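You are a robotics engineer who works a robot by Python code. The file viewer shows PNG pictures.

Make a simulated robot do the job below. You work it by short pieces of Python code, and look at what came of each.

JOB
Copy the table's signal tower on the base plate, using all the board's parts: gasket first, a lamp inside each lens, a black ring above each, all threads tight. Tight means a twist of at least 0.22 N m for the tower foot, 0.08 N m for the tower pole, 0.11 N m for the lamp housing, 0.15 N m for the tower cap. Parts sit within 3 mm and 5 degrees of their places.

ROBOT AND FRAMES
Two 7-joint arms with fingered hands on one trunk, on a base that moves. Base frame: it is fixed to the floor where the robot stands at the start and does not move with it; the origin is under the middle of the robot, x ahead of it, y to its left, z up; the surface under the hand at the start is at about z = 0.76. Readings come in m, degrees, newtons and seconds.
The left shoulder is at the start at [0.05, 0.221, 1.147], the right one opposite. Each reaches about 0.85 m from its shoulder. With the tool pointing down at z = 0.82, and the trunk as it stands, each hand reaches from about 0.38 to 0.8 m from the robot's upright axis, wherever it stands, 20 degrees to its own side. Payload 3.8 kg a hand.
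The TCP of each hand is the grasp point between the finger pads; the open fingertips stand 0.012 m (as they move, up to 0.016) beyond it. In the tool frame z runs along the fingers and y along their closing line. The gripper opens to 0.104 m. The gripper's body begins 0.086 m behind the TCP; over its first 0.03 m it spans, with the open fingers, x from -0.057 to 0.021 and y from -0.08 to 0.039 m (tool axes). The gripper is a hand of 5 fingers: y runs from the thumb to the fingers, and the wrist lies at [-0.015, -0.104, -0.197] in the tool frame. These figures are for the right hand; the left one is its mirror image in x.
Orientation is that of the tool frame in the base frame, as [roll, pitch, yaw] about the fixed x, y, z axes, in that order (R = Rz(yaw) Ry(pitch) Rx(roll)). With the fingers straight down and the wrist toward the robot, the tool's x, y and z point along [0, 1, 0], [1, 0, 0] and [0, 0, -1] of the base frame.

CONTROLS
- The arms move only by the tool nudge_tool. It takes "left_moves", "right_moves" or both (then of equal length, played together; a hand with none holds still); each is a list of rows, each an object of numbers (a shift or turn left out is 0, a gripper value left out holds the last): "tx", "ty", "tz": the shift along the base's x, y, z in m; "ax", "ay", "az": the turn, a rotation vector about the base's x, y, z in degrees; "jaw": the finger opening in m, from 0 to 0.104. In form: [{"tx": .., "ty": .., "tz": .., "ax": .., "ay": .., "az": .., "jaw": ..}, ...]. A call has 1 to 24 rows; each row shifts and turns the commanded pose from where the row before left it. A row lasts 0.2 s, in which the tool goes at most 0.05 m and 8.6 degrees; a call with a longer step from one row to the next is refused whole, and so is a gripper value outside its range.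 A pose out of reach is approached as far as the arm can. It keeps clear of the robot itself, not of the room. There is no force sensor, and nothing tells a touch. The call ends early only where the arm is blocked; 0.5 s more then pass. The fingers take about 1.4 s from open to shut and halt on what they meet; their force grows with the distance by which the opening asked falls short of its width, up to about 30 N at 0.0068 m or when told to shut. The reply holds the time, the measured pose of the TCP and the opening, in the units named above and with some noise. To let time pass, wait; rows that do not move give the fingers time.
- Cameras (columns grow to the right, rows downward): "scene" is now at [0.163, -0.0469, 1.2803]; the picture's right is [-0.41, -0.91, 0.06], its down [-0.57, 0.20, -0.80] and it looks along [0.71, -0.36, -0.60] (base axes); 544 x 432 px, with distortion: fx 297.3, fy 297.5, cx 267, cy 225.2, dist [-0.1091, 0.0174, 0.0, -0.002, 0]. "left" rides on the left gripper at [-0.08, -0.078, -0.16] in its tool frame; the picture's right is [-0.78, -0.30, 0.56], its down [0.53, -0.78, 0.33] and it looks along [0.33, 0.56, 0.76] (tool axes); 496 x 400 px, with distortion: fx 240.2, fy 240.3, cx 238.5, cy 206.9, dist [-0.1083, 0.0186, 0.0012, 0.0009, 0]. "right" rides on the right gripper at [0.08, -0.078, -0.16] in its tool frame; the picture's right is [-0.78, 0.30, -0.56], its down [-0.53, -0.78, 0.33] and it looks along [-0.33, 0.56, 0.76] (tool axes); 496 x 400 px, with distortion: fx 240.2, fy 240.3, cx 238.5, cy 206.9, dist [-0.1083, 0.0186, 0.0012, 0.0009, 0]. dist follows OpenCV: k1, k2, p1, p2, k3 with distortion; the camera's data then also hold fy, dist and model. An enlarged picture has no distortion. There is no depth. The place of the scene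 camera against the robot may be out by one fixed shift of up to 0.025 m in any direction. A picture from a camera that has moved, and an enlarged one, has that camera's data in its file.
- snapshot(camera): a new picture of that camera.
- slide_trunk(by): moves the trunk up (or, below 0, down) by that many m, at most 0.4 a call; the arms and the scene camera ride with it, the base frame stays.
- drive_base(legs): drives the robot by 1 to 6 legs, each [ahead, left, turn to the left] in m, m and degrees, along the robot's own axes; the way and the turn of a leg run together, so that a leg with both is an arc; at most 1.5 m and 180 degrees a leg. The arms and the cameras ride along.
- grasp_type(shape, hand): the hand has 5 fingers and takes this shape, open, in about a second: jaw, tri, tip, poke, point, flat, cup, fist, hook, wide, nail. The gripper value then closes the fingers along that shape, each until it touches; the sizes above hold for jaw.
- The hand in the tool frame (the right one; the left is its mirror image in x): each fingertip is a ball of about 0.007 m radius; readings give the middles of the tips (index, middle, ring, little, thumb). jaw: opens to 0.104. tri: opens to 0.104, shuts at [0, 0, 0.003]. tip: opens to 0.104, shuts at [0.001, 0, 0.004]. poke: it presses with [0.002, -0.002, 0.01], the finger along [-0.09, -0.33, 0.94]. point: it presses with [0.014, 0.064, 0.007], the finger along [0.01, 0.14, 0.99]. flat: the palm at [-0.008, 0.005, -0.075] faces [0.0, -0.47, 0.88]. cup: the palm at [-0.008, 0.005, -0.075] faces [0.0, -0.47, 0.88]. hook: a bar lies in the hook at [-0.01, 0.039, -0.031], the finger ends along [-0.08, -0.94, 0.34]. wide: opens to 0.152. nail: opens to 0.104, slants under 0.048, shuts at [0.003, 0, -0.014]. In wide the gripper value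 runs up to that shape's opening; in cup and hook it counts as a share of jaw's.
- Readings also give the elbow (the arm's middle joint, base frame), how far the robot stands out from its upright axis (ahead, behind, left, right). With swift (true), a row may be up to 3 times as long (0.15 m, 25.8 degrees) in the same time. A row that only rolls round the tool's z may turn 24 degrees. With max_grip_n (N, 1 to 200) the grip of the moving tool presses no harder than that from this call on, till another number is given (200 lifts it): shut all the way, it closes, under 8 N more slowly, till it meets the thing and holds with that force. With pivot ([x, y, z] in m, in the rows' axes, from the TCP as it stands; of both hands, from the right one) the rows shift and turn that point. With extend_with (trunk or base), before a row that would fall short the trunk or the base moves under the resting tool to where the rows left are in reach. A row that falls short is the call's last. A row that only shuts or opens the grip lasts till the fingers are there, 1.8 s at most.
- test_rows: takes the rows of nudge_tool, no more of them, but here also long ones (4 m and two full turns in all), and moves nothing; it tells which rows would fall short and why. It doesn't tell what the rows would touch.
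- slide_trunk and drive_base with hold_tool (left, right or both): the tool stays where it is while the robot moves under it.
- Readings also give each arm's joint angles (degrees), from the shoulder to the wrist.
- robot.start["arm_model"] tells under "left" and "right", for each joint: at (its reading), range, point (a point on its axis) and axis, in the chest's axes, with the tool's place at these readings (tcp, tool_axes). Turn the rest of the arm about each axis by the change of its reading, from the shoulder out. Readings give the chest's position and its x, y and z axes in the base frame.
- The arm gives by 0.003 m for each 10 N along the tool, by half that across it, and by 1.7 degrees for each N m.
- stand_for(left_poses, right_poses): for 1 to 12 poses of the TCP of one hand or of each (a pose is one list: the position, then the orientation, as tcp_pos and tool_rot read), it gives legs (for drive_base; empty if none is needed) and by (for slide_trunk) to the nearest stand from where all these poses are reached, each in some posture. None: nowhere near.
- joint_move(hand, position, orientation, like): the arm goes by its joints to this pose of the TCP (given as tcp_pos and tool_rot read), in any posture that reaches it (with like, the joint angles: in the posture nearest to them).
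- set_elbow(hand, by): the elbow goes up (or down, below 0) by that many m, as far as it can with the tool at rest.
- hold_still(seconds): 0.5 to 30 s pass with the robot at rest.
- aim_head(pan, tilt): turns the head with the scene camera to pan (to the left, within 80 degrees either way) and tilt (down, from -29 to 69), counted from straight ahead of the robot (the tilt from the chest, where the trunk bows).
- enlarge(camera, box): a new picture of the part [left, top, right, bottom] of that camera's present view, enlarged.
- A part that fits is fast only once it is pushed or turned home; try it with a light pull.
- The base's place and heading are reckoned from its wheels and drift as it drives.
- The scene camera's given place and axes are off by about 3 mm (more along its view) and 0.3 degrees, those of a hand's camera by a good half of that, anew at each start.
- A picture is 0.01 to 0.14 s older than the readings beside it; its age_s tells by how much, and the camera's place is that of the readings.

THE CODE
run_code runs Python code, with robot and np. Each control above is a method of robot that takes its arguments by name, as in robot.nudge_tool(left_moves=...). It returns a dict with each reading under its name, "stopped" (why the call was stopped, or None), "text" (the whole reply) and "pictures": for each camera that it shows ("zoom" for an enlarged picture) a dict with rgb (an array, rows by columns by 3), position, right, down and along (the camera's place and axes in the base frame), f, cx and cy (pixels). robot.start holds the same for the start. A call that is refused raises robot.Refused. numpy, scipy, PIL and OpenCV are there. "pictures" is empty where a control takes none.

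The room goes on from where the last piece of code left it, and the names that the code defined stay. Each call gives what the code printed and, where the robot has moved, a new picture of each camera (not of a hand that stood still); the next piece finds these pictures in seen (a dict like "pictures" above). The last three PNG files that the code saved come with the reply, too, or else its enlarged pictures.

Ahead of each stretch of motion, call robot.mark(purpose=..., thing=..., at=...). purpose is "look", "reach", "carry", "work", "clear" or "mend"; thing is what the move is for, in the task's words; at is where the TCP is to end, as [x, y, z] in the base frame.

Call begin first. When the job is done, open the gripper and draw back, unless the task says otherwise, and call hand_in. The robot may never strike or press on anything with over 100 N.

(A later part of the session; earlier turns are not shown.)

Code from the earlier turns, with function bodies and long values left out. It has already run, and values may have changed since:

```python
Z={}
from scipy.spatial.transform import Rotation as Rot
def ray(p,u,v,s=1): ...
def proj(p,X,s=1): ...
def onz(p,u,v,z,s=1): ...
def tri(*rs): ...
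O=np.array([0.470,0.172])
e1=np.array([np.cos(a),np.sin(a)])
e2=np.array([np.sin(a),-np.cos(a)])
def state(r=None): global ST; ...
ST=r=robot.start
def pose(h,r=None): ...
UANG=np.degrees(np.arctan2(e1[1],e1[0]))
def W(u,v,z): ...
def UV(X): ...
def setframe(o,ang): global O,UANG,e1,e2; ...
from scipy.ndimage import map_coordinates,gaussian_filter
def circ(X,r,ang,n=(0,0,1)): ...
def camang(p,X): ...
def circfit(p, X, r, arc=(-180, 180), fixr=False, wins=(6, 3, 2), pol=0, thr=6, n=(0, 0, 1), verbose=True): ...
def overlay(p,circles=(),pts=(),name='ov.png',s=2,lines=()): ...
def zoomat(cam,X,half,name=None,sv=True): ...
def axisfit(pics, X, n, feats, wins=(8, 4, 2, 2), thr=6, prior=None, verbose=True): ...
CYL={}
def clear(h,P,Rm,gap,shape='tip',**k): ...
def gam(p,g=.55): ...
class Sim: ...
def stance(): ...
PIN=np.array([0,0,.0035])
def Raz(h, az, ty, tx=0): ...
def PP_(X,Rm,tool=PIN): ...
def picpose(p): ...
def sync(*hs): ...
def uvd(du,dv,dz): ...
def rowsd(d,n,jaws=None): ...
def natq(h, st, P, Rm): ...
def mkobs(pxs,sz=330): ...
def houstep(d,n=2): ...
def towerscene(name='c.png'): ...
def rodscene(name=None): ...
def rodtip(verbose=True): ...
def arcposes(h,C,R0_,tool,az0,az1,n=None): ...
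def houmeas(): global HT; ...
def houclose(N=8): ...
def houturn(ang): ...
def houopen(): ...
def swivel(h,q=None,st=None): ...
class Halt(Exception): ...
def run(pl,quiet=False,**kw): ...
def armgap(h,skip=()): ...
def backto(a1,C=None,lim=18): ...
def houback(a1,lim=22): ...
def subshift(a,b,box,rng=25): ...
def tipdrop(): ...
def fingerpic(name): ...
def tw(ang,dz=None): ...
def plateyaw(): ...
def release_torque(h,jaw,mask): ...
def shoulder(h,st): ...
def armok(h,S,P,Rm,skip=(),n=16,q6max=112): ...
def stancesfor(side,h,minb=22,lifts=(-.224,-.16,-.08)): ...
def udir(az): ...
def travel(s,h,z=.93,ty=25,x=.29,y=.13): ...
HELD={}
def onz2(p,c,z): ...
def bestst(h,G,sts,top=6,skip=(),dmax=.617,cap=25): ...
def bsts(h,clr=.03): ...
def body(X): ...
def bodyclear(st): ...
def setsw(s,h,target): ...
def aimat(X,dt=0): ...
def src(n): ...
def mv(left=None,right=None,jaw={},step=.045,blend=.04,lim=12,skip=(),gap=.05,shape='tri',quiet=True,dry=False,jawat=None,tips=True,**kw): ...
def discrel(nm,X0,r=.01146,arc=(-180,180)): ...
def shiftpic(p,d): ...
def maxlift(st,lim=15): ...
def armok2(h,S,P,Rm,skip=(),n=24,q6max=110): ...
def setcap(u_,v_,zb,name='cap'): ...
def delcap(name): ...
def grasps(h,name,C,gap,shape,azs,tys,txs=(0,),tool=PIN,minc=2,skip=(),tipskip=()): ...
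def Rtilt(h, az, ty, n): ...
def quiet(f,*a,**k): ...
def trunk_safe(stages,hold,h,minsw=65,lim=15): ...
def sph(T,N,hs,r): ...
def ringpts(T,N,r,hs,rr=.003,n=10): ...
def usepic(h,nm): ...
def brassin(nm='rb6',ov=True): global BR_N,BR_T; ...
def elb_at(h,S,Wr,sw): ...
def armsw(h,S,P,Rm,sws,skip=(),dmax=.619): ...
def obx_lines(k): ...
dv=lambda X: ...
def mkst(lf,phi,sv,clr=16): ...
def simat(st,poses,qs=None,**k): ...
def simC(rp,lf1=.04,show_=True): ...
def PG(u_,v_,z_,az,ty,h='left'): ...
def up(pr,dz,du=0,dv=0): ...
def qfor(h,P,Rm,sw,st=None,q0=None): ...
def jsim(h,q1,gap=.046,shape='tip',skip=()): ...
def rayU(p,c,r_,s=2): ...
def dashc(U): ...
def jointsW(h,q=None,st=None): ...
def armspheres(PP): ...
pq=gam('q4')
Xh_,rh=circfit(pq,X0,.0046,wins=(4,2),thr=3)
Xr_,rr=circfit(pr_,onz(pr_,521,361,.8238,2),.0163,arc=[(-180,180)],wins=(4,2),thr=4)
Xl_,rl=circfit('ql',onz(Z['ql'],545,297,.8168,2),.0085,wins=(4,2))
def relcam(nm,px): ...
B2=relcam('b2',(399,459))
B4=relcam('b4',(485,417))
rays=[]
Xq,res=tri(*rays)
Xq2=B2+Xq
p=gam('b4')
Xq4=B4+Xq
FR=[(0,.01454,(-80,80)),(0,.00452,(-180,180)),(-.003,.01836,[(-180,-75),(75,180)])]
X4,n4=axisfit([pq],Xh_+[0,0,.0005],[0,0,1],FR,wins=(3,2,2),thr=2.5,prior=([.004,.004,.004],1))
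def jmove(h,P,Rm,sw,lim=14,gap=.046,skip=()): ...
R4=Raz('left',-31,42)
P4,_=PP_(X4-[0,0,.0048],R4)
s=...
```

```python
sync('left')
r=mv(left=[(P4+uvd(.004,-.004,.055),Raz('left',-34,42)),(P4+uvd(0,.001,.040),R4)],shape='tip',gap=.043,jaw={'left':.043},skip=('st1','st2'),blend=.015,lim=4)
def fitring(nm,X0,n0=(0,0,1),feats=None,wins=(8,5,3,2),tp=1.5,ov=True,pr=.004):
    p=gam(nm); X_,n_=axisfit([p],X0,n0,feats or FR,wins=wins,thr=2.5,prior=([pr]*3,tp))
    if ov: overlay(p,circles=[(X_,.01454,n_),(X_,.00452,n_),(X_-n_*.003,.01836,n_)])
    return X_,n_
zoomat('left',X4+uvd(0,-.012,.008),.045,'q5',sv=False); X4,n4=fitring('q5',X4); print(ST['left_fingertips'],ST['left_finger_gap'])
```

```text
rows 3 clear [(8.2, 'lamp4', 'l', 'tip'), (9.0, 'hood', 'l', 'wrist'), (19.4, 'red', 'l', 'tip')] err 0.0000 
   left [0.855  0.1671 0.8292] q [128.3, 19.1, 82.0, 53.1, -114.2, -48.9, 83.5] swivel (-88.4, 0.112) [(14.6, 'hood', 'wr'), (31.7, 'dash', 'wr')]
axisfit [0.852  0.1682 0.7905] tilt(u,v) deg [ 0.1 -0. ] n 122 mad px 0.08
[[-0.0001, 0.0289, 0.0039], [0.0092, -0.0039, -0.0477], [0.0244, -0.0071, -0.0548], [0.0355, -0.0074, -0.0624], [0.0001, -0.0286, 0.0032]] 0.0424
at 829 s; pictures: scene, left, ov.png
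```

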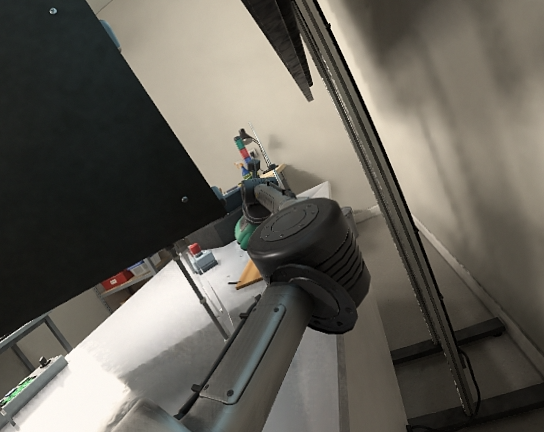

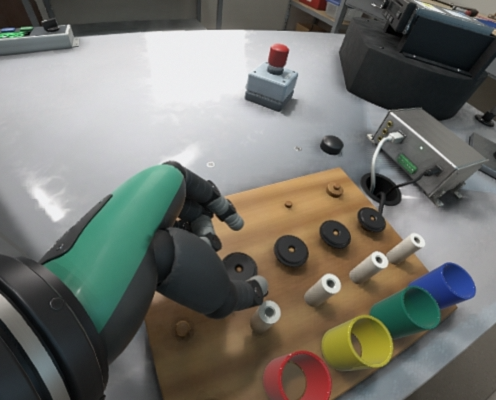

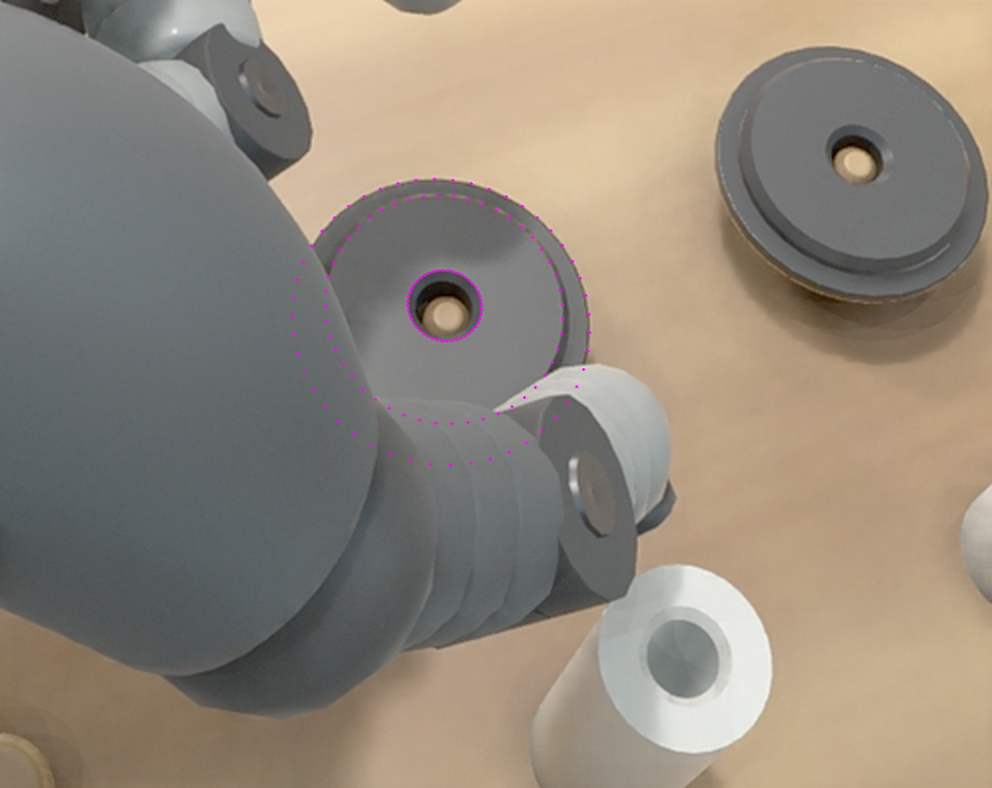

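```python
usepic('left','q5'); P4,_=PP_(X4-[0,0,.0048],R4); yv=R4[:,1]
r=mv(left=[(P4+yv*.001+[0,0,.015],R4),(P4+yv*.0005,R4)],shape='tip',gap=.043,skip=('st1','st2'),blend=.005,lim=2,step=.014,tips=False)
def ringrel(nm,X0,h='left',half=.04,**k):
    zoomat(h,X0,half,nm,sv=False); X_,n_=fitring(nm,X0,**k); P_,R_=picpose(nm); Cn=R_.T@(X_-n_*.0041-P_); Nn=R_.T@n_; T=np.array(ST[h+'_fingertips'])[[0,4]]
    ex=np.cross([0,1,0],Nn); ex/=np.linalg.norm(ex); print('ring centre in tool',(Cn*1000).round(1),'axis',Nn.round(3),'| nominal pinch: up %.1f side %.1f along %.1f'%((PIN-Cn)@Nn*1000,(PIN-Cn)@ex*1000,(PIN-Cn)[1]*1000),'| tips up',((T-Cn)@Nn*1000).round(1),'gap',ST[h+'_finger_gap']); return X_,n_
X4b,_=ringrel('q6',X4)
```

```text
rows 4 clear [(15.1, 'hood', 'l', 'wrist')] err 0.0002 
   left [0.8557 0.1711 0.7849] q [125.6, 18.2, 86.4, 56.1, -114.2, -44.3, 82.8] swivel (-90.3, 0.119) [(30.3, 'hood', 'wr'), (37.9, 'table', 'shoulder')]
axisfit [0.8536 0.1657 0.7922] tilt(u,v) deg [-1.7 -6. ] n 70 mad px 0.34
ring centre in tool [-3.6 -3.  -1.5] axis [-0.69  -0.097 -0.717] | nominal pinch: up -6.3 side 0.9 along 3.0 | tips up [-9.3 -3.4] gap 0.0424
at 831 s; pictures: scene, left, ov.png
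```

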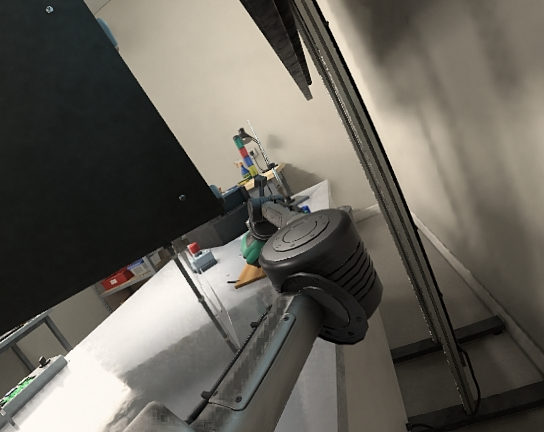

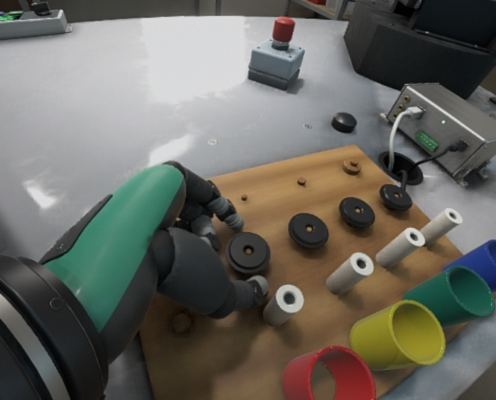

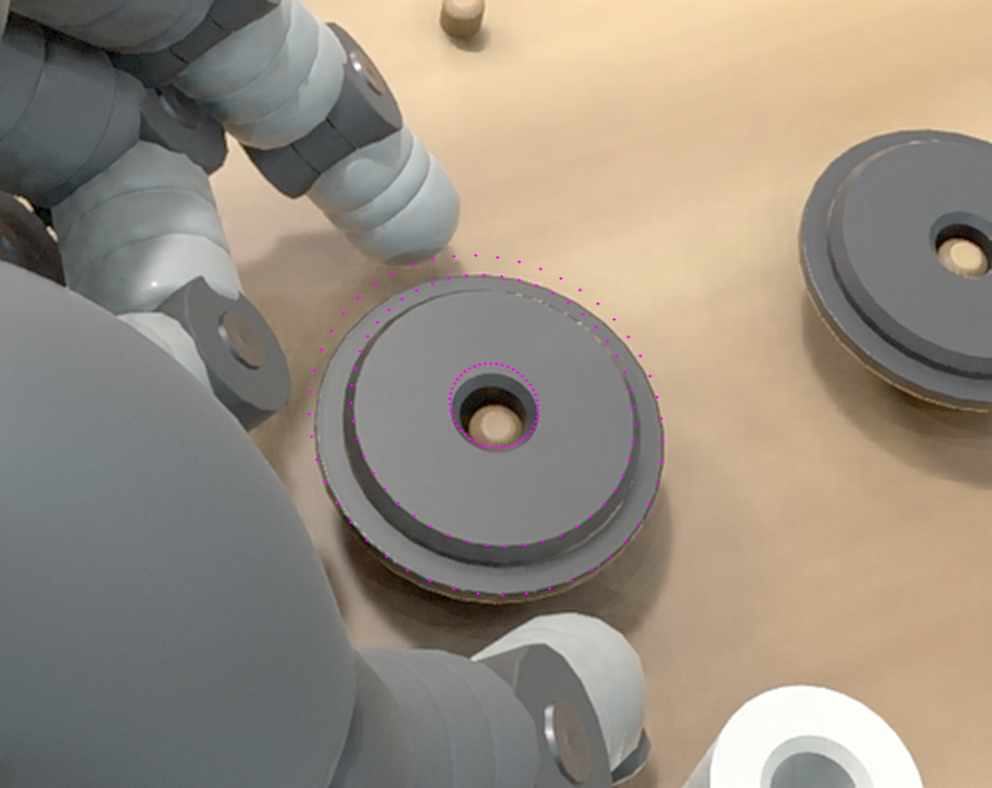

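```python
def seek(p,X0,n,feats,rng=.005,drng=.006):
    p=Z[p] if isinstance(p,str) else p; n=np.array(n,float); img=gaussian_filter(p['rgb'].astype(float),(.8,.8,0)); gy,gx=np.gradient(img,axis=(0,1))
    c=p['position']; best=(-1,None); d=np.linalg.norm(X0-c); ppm=p['f']/((X0-c)@p['along']); S=int(rng*ppm)+1; g=np.arange(-S,S+.1,1.); SX,SY=np.meshgrid(g,g); SX=SX.ravel(); SY=SY.ravel()
    for dd in np.arange(-drng,drng+1e-6,.0015):
        X=c+(X0-c)*(1+dd/d); pts=[];nrm=[]
        for f in feats:
            arcs=f[2] if isinstance(f[2][0],(list,tuple)) else [f[2]]; ang=camang(p,X)+np.radians(np.concatenate([np.arange(a_,b_,10.) for a_,b_ in arcs]))
            q=proj(p,circ(X+n*f[0],f[1],ang,n)); t=proj(p,circ(X+n*f[0],f[1],ang+1e-3,n))-q; t/=np.linalg.norm(t,axis=1)[:,None]; pts.append(q); nrm.append(np.c_[t[:,1],-t[:,0]])
        pts=np.vstack(pts); nrm=np.vstack(nrm); xs=np.clip(np.rint(pts[None,:,0]+SX[:,None]),0,img.shape[1]-1).astype(int); ys=np.clip(np.rint(pts[None,:,1]+SY[:,None]),0,img.shape[0]-1).astype(int)
        e=np.linalg.norm(gx[ys,xs]*nrm[None,:,0,None]+gy[ys,xs]*nrm[None,:,1,None],axis=2); sc_=np.minimum(e,6).mean(1); i=sc_.argmax()
        if sc_[i]>best[0]:
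            q=proj(p,X)[0]+[SX[i],SY[i]]; o,dr=ray(p,*q); best=(sc_[i],o+dr*(d+dd))
    return best[1]
def fitring(nm,X0,n0=(0,0,1),feats=None,wins=(2.5,2,2),tp=1.5,ov=True,pr=.004,rng=.005):
    p=gam(nm); feats=feats or FR; X0=seek(p,np.array(X0),n0,feats,rng); X_,n_=axisfit([p],X0,n0,feats,wins=wins,thr=2.5,prior=([pr]*3,tp))
    if ov: overlay(p,circles=[(X_,.01454,n_),(X_,.00452,n_),(X_-n_*.003,.01836,n_)])
    return X_,n_
X4b,_=ringrel('q6',X4)
```

```text
axisfit [0.8522 0.1672 0.7871] tilt(u,v) deg [0.6 0.1] n 149 mad px 0.12
ring centre in tool [-1.2 -1.9  3.4] axis [-0.657  0.004 -0.754] | nominal pinch: up -0.9 side -0.9 along 1.9 | tips up [-1.  -0.8] gap 0.0424
at 831 s; pictures: ov.png
```

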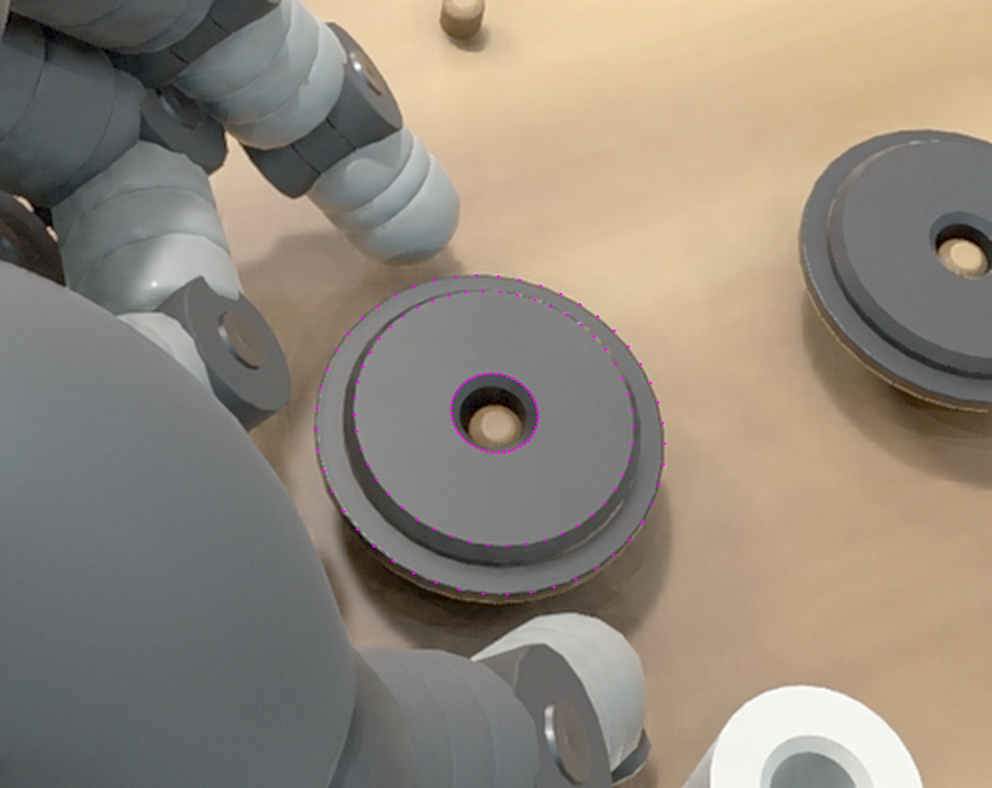

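```python
P_,R_=picpose('q6'); d=(X4b-[0,0,.0041+.0007])-(P_+R_@PIN); print(d*1000)
r=robot.nudge_tool(left_moves=[dict(tx=float(d[0]),ty=float(d[1]),tz=float(d[2]),jaw=.04),dict(jaw=0.)]+[dict()]*5,max_grip_n=3); state(r); print(r['time'],r['left_finger_gap'],r['left_fingertips'],r['stopped'])
X4c,_=ringrel('q7',X4b,tp=4)
```

```text
[0.5173 1.9667 0.1776]
832.6 0.032 [[-0.0003, 0.0234, 0.0041], [0.0092, -0.0041, -0.0525], [0.0257, -0.0065, -0.0598], [0.0356, -0.0072, -0.0661], [-0.0004, -0.0237, 0.0028]] None
axisfit [0.8523 0.1655 0.7894] tilt(u,v) deg [-0.  -0.3] n 138 mad px 0.08
ring centre in tool [-0.6 -1.6  2.7] axis [-0.665 -0.003 -0.746] | nominal pinch: up -1.0 side 0.0 along 1.6 | tips up [-1.3 -0.1] gap 0.032
at 833 s; pictures: scene, left, ov.png
```

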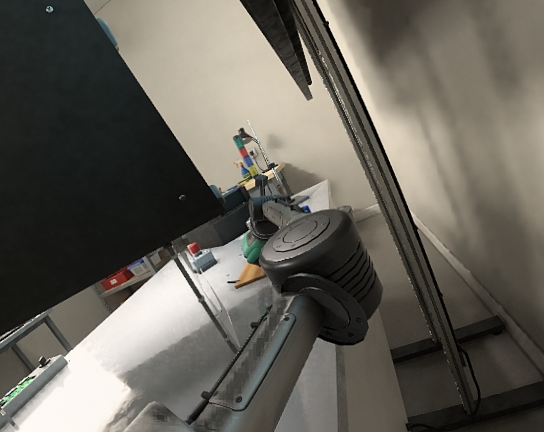

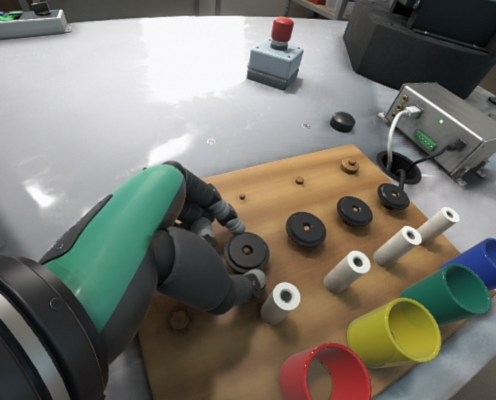

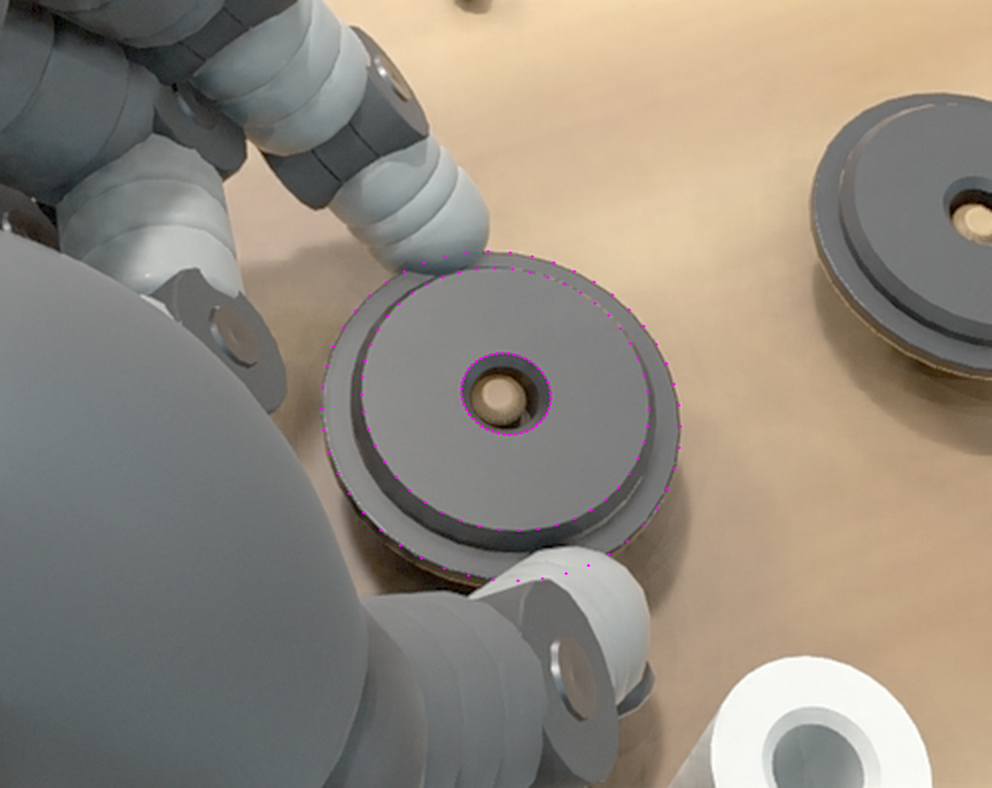

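```python
robot.mark(purpose='carry',thing='black ring (onto the red lens)',at=W(.85,.067,.829).tolist())
r=run(dict(left_moves=rowsd(np.array([0,0,.006]),3)+rowsd(np.array([0,0,.007]),2)+[dict()]),quiet=True); print(r['time'],r['left_finger_gap'],r['left_fingertips'])
X4d,n4d=ringrel('q8',X4c+[0,0,.013],tp=4)
```

```text
833.9 0.0317 [[-0.0003, 0.0234, 0.0041], [0.0092, -0.0041, -0.0525], [0.0257, -0.0065, -0.0598], [0.0356, -0.0072, -0.0661], [-0.0004, -0.0237, 0.0028]]
axisfit [0.8501 0.1648 0.8004] tilt(u,v) deg [-1. -2.] n 150 mad px 0.08
ring centre in tool [-0.4 -2.1  3.1] axis [-0.68  -0.029 -0.733] | nominal pinch: up -0.7 side 0.0 along 2.1 | tips up [-1.6  0.8] gap 0.0317
at 834 s; pictures: scene, left, ov.png
```

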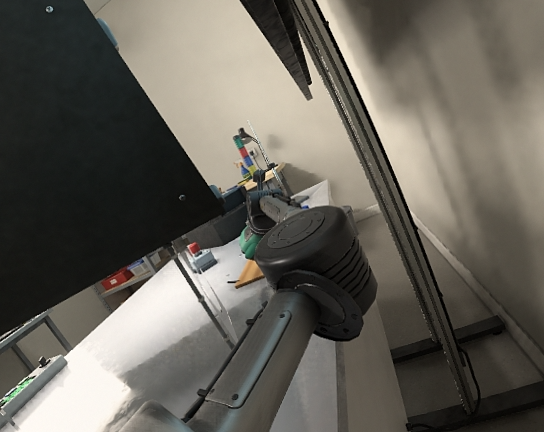

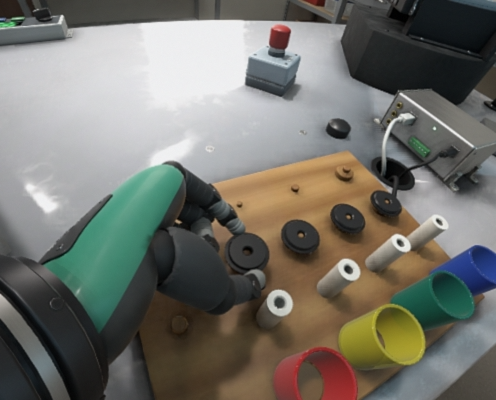

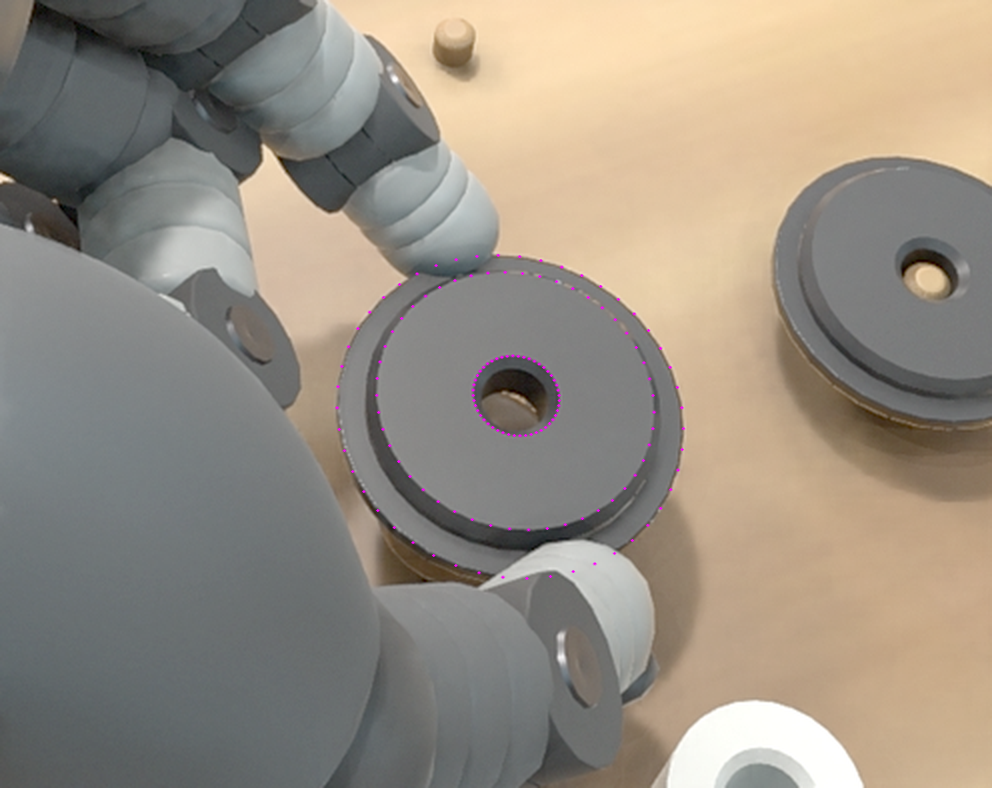

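```python
def hold(h,nm,X_,n_,r=.0184,hs=(-.005,-.003)):
    P_,R_=usepic(h,nm); INH[h]=(R_.T@(X_-P_),R_.T@n_); HELD[h]=ringpts(*INH[h],r,hs); return INH[h]
def heldpose(h,X_,az,n=(0,0,1)):
    # tool pose that puts the held part's top centre at X_ with its axis along n, wrist at azimuth az
    T_,N_=INH[h]; ty=np.degrees(np.arctan2(abs(N_[0]),-N_[2])); R_=Raz(h,az,ty); a_=R_@N_; w=np.cross(a_,n); s_=np.linalg.norm(w)
    R_=Rot.from_rotvec(w/max(s_,1e-9)*np.arcsin(s_)).as_matrix()@R_; return np.array(X_)-R_@T_,R_
INH={}; hold('left','q8',X4d,n4d); CYL.pop('ring4',None)
XR=W(*CYL['red'][:2],.8243); P_,R_=pose('left')
wp=[(P_+uvd(0,0,.022),R_),heldpose('left',W(.851,.135,.845),-37),heldpose('left',XR+uvd(0,.01,.026),-38),heldpose('left',XR+[0,0,.0052+.015],-38)]
r=mv(left=wp,shape='tip',gap=.033,skip=('st1','st2'),blend=.015,lim=5,step=.03)
P_,R_=pose('left'); X4e,n4e=ringrel('q9',P_+R_@INH['left'][0],tp=4,half=.05,ov=False); pq=gam('q9'); overlay(pq,circles=[(X4e-n4e*.003,.01836,n4e),(XR,.0182),(XR,.0162),(XR-[0,0,.051],.0182)])
```

```text
rows 6 clear [(4.4, 'lamp4', 'l', 'tip'), (9.2, 'red', 'l', 'tip'), (15.2, 'hood', 'l', 'wrist')] err 0.0001 
Traceback (most recent call last):
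  File "code384", line 10, in <module>
    r=mv(left=wp,shape='tip',gap=.033,skip=('st1','st2'),blend=.015,lim=5,step=.03)
  File "code305", line 11, in mv
    if L[0][0]<lim or not t.startswith('every'): raise Halt('not run')
                                                 ^^^^^^^^^^^^^^^^^^^^^
Halt: not run
at 834 s; pictures: scene
```

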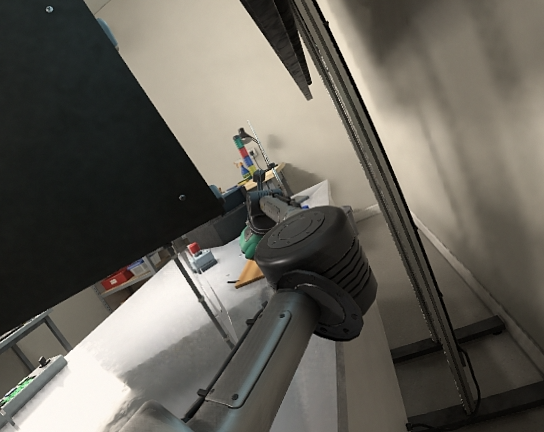

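```python
wp=[(P_+uvd(0,.003,.032),R_),heldpose('left',W(.851,.135,.848),-37),heldpose('left',XR+uvd(0,.01,.028),-38),heldpose('left',XR+[0,0,.0052+.015],-38)]
r=mv(left=wp,shape='tip',gap=.033,skip=('st1','st2'),blend=.012,lim=5,step=.03)
P_,R_=pose('left'); X4e,n4e=ringrel('q9',P_+R_@INH['left'][0],tp=4,half=.05,ov=False); pq=gam('q9'); overlay(pq,circles=[(X4e-n4e*.003,.01836,n4e),(XR,.0182),(XR,.0162),(XR-[0,0,.051],.0182)])
```

```text
rows 7 clear [(8.8, 'hood', 'l', 'wrist'), (9.2, 'red', 'l', 'tip'), (10.5, 'lamp4', 'l', 'thumb')] err 0.0001 
   left [0.8535 0.071  0.8432] q [126.7, 18.1, 74.1, 36.0, -120.5, -65.2, 108.1] swivel (-78.4, 0.067) [(37.9, 'table', 'shoulder'), (72.1, 'dash', 'fore')]
axisfit [0.8515 0.0688 0.8459] tilt(u,v) deg [ 0.4 -0.4] n 149 mad px 0.08
ring centre in tool [-0.3 -2.   3.3] axis [-0.679 -0.037 -0.733] | nominal pinch: up -0.4 side -0.1 along 2.0 | tips up [-1.6  1.2] gap 0.0317
at 836 s; pictures: scene, left, ov.png
```

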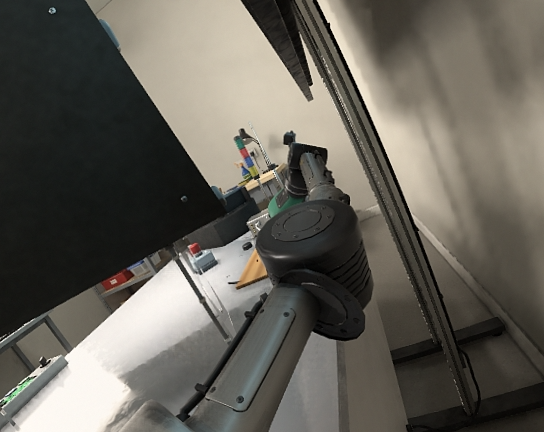

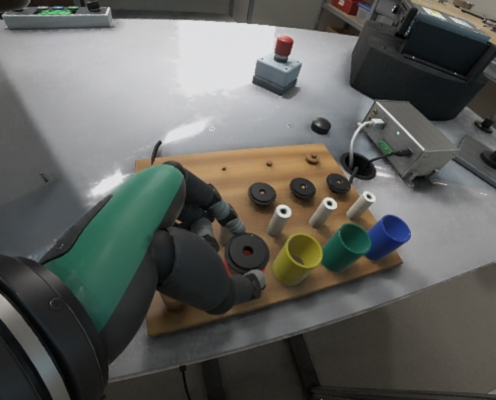

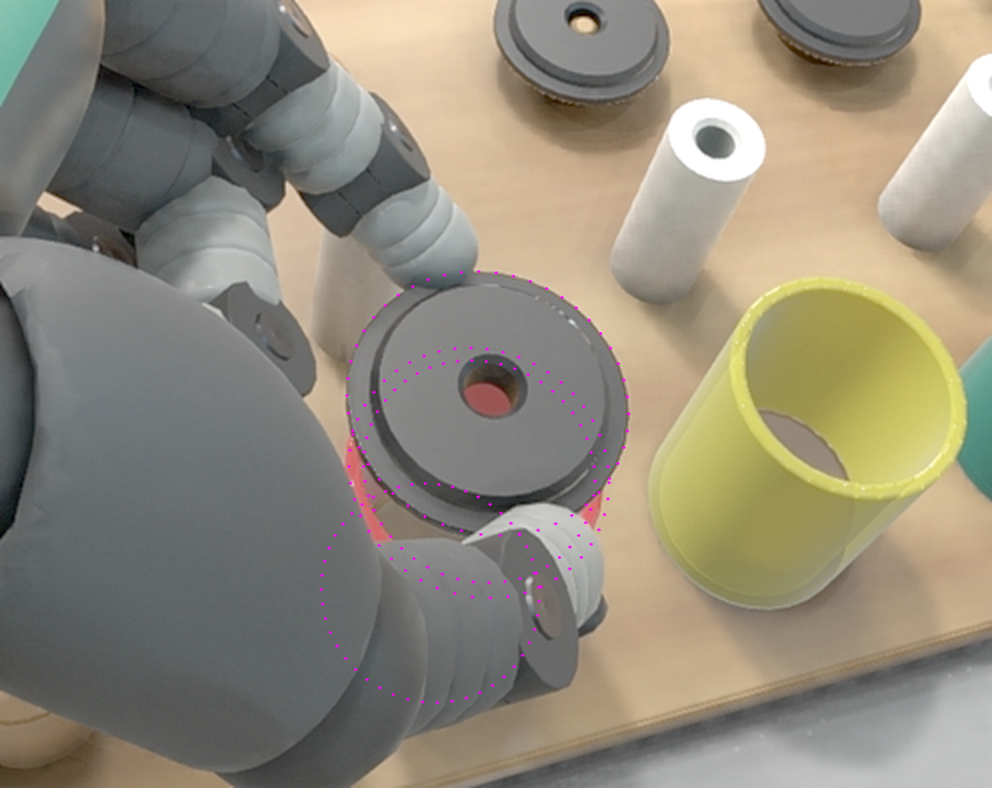

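```python
FL=[(0,.0162,(-180,180)),(0,.0182,[(-180,-75),(75,180)])]
def fitlens(nm,X0,feats=None,rng=.005,tp=.3,n0=(0,0,1),pr=.004,ov=False,g=1):
    p=Z[nm] if g==1 else gam(nm,g); feats=feats or FL; X0=seek(p,np.array(X0),n0,feats,rng); X_,n_=axisfit([p],X0,n0,feats,wins=(2.5,2,2),thr=3,prior=([pr]*3,tp))
    if ov: overlay(p,circles=[(X_+n_*f[0],f[1],n_) for f in feats])
    return X_,n_
Xr2,_=fitlens('qr',XR); Xy2,ry=circfit('qr',Xr2+uvd(-.06,0,0),.0162,fixr=True,wins=(10,5,2),thr=4); Xy3,ry=circfit('qr',Xy2,.0182,arc=[(-180,-75),(75,180)],fixr=True,wins=(3,2),thr=4)
overlay('qr',circles=[(Xr2,.0162),(Xr2,.0182),(Xy2,.0162),(Xy3,.0182)],name='ov2.png'); DRY=UV(Xr2)-UV((Xy2+Xy3)/2); print(DRY*1000)
Xy,_=fitlens('q9',XR+uvd(-.06,0,0),ov=True); XR2=Xy+uvd(*DRY); print(UV(XR2),(UV(XR2)+[0,0,.0052]-UV(X4e))*1000)
overlay(pq,circles=[(Xy,.0182),(Xy,.0162),(XR2,.0182),(XR2,.0162)])
```

```text
axisfit [0.8491 0.0678 0.8223] tilt(u,v) deg [-1.   0.6] n 106 mad px 0.38
circle [0.7895 0.0691 0.8223] dia 32.40 n 44 mad 0.09
circle [0.7896 0.0692 0.8223] dia 36.40 n 21 mad 0.04
[59.6228 -1.3665  0.    ]
axisfit [0.7899 0.0696 0.8209] tilt(u,v) deg [-0.4  0.2] n 115 mad px 0.18
[0.8496 0.0682 0.8209] [ -1.8831  -0.5542 -19.8173]
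at 836 s; pictures: ov2.png, ov.png
```

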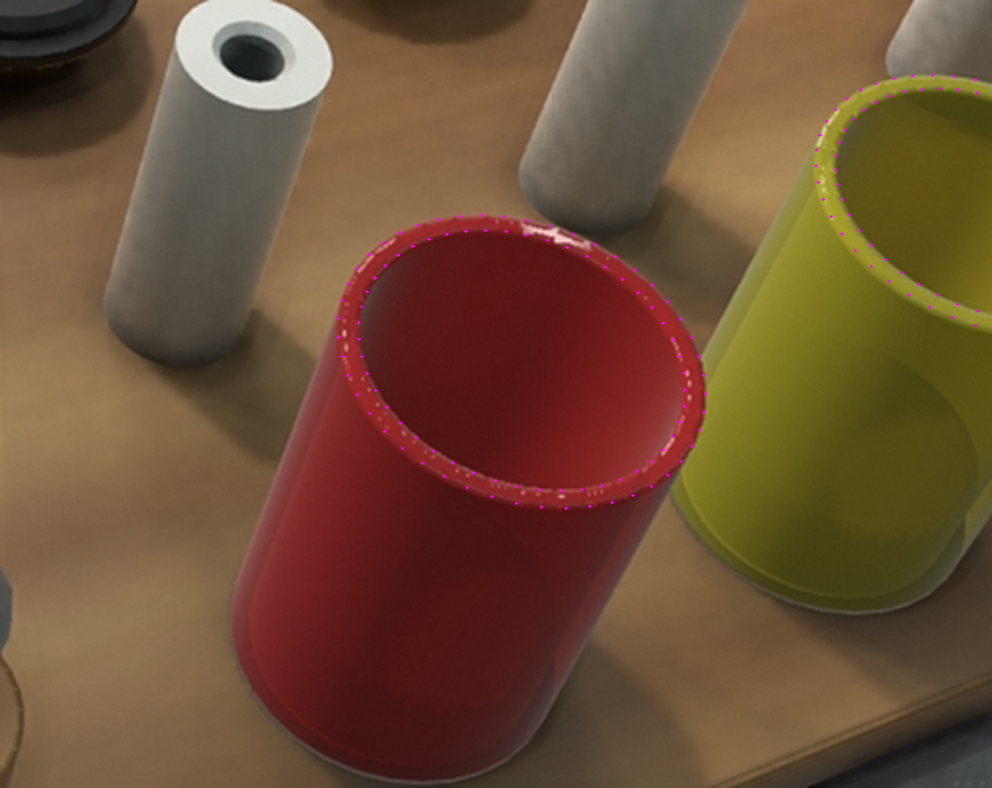

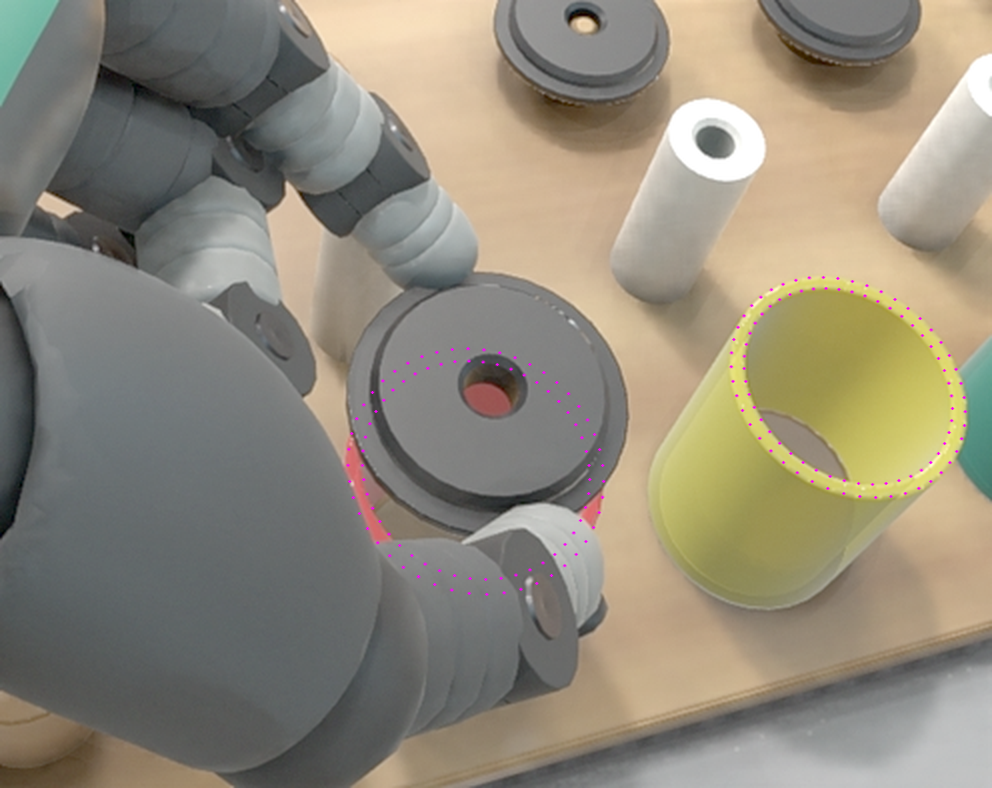

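```python
d=XR2+[0,0,.0052+.0045]-X4e
r=run(dict(left_moves=rowsd(d,2)),quiet=True)
P_,R_=pose('left'); X4e,n4e=ringrel('q10',P_+R_@INH['left'][0],tp=4,half=.05,ov=False); Xy,_=fitlens('q10',Xy); XR2=Xy+uvd(*DRY); print((UV(XR2)+[0,0,.0052]-UV(X4e))*1000)
overlay(gam('q10'),circles=[(X4e-n4e*.003,.01836,n4e),(Xy,.0182),(XR2,.0182)])
```

```text
axisfit [0.8484 0.0666 0.8303] tilt(u,v) deg [ 0.7 -0.3] n 144 mad px 0.07
ring centre in tool [-0.2 -1.9  3.5] axis [-0.677 -0.036 -0.735] | nominal pinch: up -0.2 side -0.2 along 1.9 | tips up [-1.3  1.4] gap 0.0312
axisfit [0.7888 0.0698 0.8209] tilt(u,v) deg [-0.6  0. ] n 104 mad px 0.19
[ 0.0198  1.8844 -4.1592]
at 836 s; pictures: scene, left, ov.png
```

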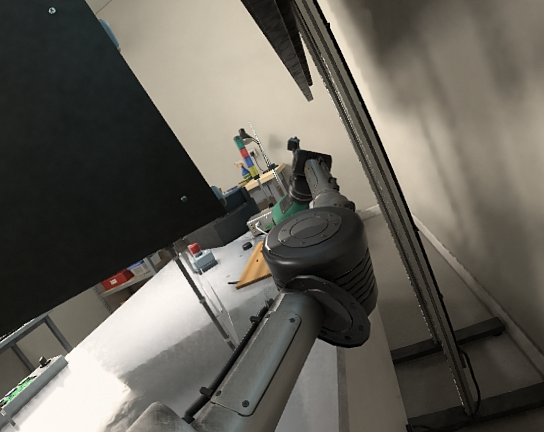

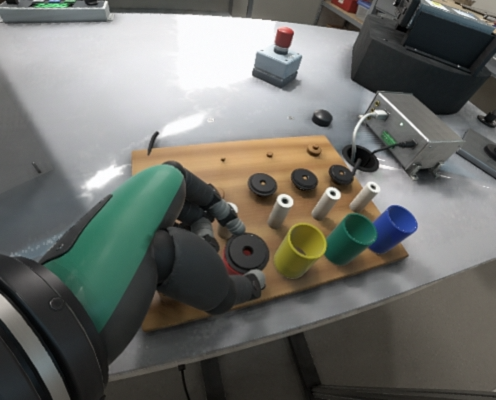

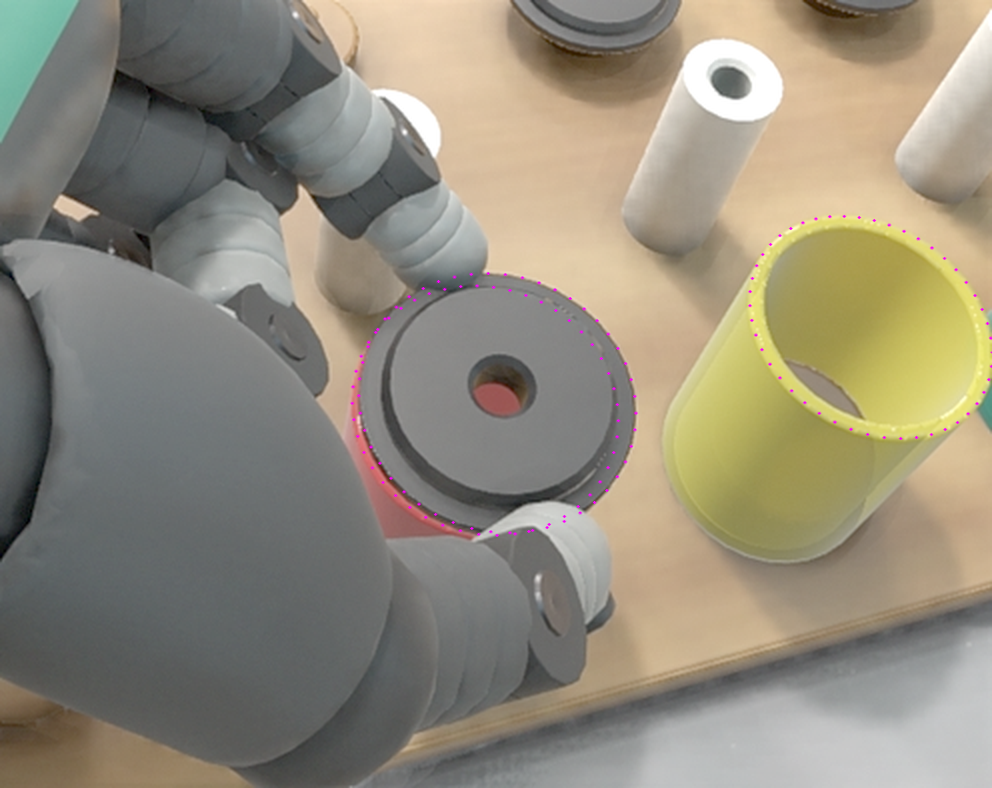

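```python
r=run(dict(left_moves=rowsd(uvd(0,.0016,-.001),1)+rowsd(uvd(0,0,-.003),2)+[dict(jaw=.044),dict(jaw=.044),dict(jaw=.044)]),quiet=True); HELD.pop('left',None); print(r['left_finger_gap'])
X4e,n4e=ringrel('q11',XR2+[0,0,.0052],tp=4,half=.05,ov=False); Xy,_=fitlens('q11',Xy); XR2=Xy+uvd(*DRY); print((UV(XR2)+[0,0,.0052]-UV(X4e))*1000)
overlay(gam('q11'),circles=[(X4e-n4e*.003,.01836,n4e),(Xy,.0182),(XR2,.0182)])
```

```text
0.0439
axisfit [0.8487 0.0683 0.8265] tilt(u,v) deg [0. 0.] n 150 mad px 0.08
ring centre in tool [-1.1 -2.4  2.1] axis [-0.685 -0.033 -0.728] | nominal pinch: up -1.9 side 0.1 along 2.4 | tips up [-3.  -0.7] gap 0.0439
axisfit [0.7889 0.0696 0.8196] tilt(u,v) deg [-0.8 -0. ] n 105 mad px 0.21
[-0.1887 -0.0783 -1.651 ]
at 839 s; pictures: scene, left, ov.png
```

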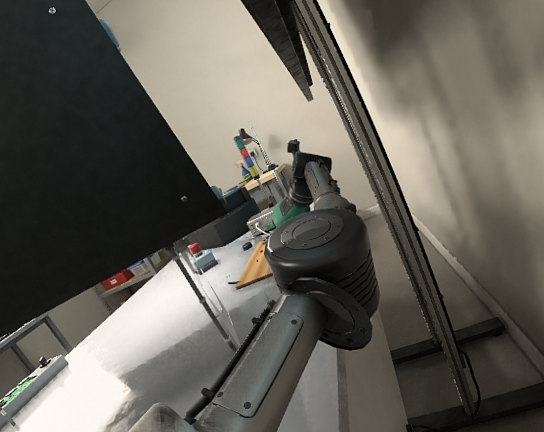

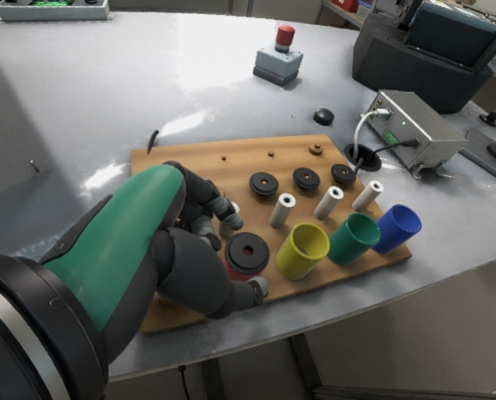

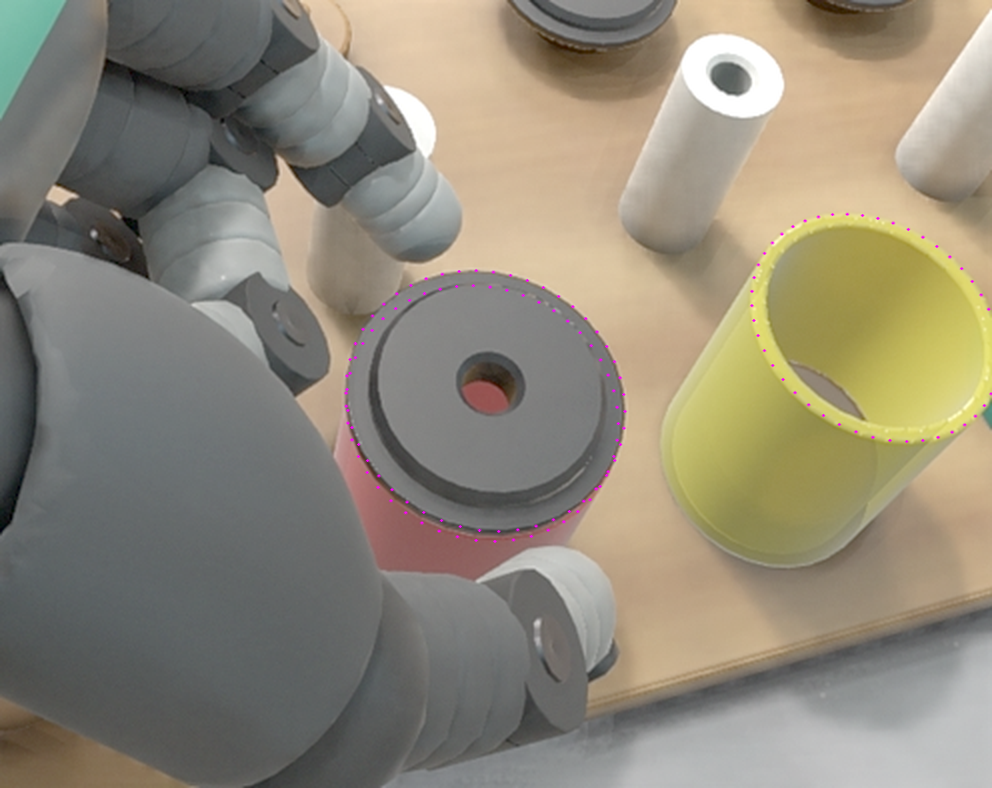

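```python
XRT=X4e.copy(); CYL['st1']=(*UV(X4e)[:2],.0185,.822,.8275); CYL['st2']=(*UV(X4e)[:2],.0185,.8275,.836); CYL['red']=(*UV(X4e)[:2],.0183,.772,.823)
zoomat('left',W(.7915,.1665,.789),.03,'t1',sv=False); X3,n3=fitring('t1',W(.7915,.1675,.789),ov=False); CYL['ring3']=(*UV(X3)[:2],.0185,.7815,.7895)
zoomat('left',W(.7905,.118,.81),.03,'t2',sv=False); Xl3,_=circfit('t2',seek('t2',W(.7905,.118,.8165),[0,0,1],[(0,.00847,(-180,180))]),.00847,wins=(3,2)); CYL['lamp3']=(*UV(Xl3)[:2],.0085,.772,.817)
S=shoulder('left',stance()); print(UV(S),jointsW('left')[0][1]-S)
for az in (-10,-14,-18,-22):
    for ty in (42,44,46):
        P_,R_=PP_(np.r_[X3[:2],.7845],Raz('left',az,ty)); a=armsw('left',S,P_,R_,(-85,),dmax=.63); b=armsw('left',S,P_+[0,0,.036],R_,(-85,),dmax=.63)
        print(az,ty,clear('left',P_,R_,.043,'tip',skip=('st2',),tipskip=('board','ring3','ped3'),top=3),a[0],round(a[1],3),b[0],round(b[1],3))
```

```text
axisfit [0.7915 0.1682 0.7878] tilt(u,v) deg [-0.1  0.1] n 142 mad px 0.12
circle [0.7935 0.1147 0.8205] dia 16.43 n 89 mad 0.01
[1.5811 0.0942 0.8689] [-0.0023 -0.      0.0044]
-10 42 [(4.7, 'ring3', 'middle'), (4.9, 'hood', 'wrist'), (7.6, 'bpeg', 'little')] (4.8, 'hood', 'wr') 0.617 (-25.0, 'hood', 'wr') 0.621
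-10 44 [(4.4, 'ring3', 'middle'), (6.6, 'bpeg', 'little'), (7.6, 'board', 'little')] (9.3, 'hood', 'wr') 0.613 (-22.4, 'hood', 'wr') 0.617
-10 46 [(4.1, 'ring3', 'middle'), (5.4, 'board', 'little'), (5.8, 'bpeg', 'little')] (14.1, 'hood', 'wr') 0.609 (-19.0, 'hood', 'wr') 0.612
-14 42 [(4.7, 'ring3', 'middle'), (7.2, 'lamp4', 'thumb'), (9.8, 'board', 'little')] (10.2, 'hood', 'wr') 0.619 (-14.4, 'hood', 'wr') 0.623
-14 44 [(4.4, 'ring3', 'middle'), (6.2, 'lamp4', 'thumb'), (7.6, 'board', 'little')] (14.2, 'hood', 'wr') 0.614 (-12.8, 'hood', 'wr') 0.618
-14 46 [(4.1, 'ring3', 'middle'), (5.2, 'lamp4', 'thumb'), (5.4, 'board', 'little')] (18.6, 'hood', 'wr') 0.61 (-10.4, 'hood', 'wr') 0.614
-18 42 [(4.7, 'ring3', 'middle'), (5.0, 'lamp4', 'thumb'), (8.7, 'ped4', 'little')] (17.5, 'hood', 'wr') 0.622 (-4.1, 'hood', 'fore') 0.626
-18 44 [(3.9, 'lamp4', 'thumb'), (4.4, 'ring3', 'middle'), (6.8, 'ped4', 'little')] (21.1, 'hood', 'wr') 0.617 (-1.7, 'hood', 'wr') 0.621
-18 46 [(2.7, 'lamp4', 'thumb'), (4.1, 'ring3', 'middle'), (5.1, 'ped4', 'little')] (25.0, 'hood', 'wr') 0.613 (0.2, 'hood', 'wr') 0.617
-22 42 [(3.5, 'lamp4', 'thumb'), (4.7, 'ring3', 'middle'), (5.6, 'ped4', 'little')] (9.4, 'acrL', 'elbow') 0.625 (1.3, 'hood', 'fore') 0.63
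-22 44 [(2.2, 'lamp4', 'thumb'), (3.5, 'ped4', 'little'), (4.4, 'ring3', 'middle')] (26.0, 'acrL', 'elbow') 0.621 (5.5, 'hood', 'fore') 0.625
-22 46 [(0.9, 'lamp4', 'thumb'), (1.5, 'ped4', 'little'), (4.1, 'ring3', 'middle')] (33.2, 'hood', 'wr') 0.617 (11.8, 'hood', 'wr') 0.621
at 839 s; pictures: 2168_zoom.png, 2170_zoom.png
```

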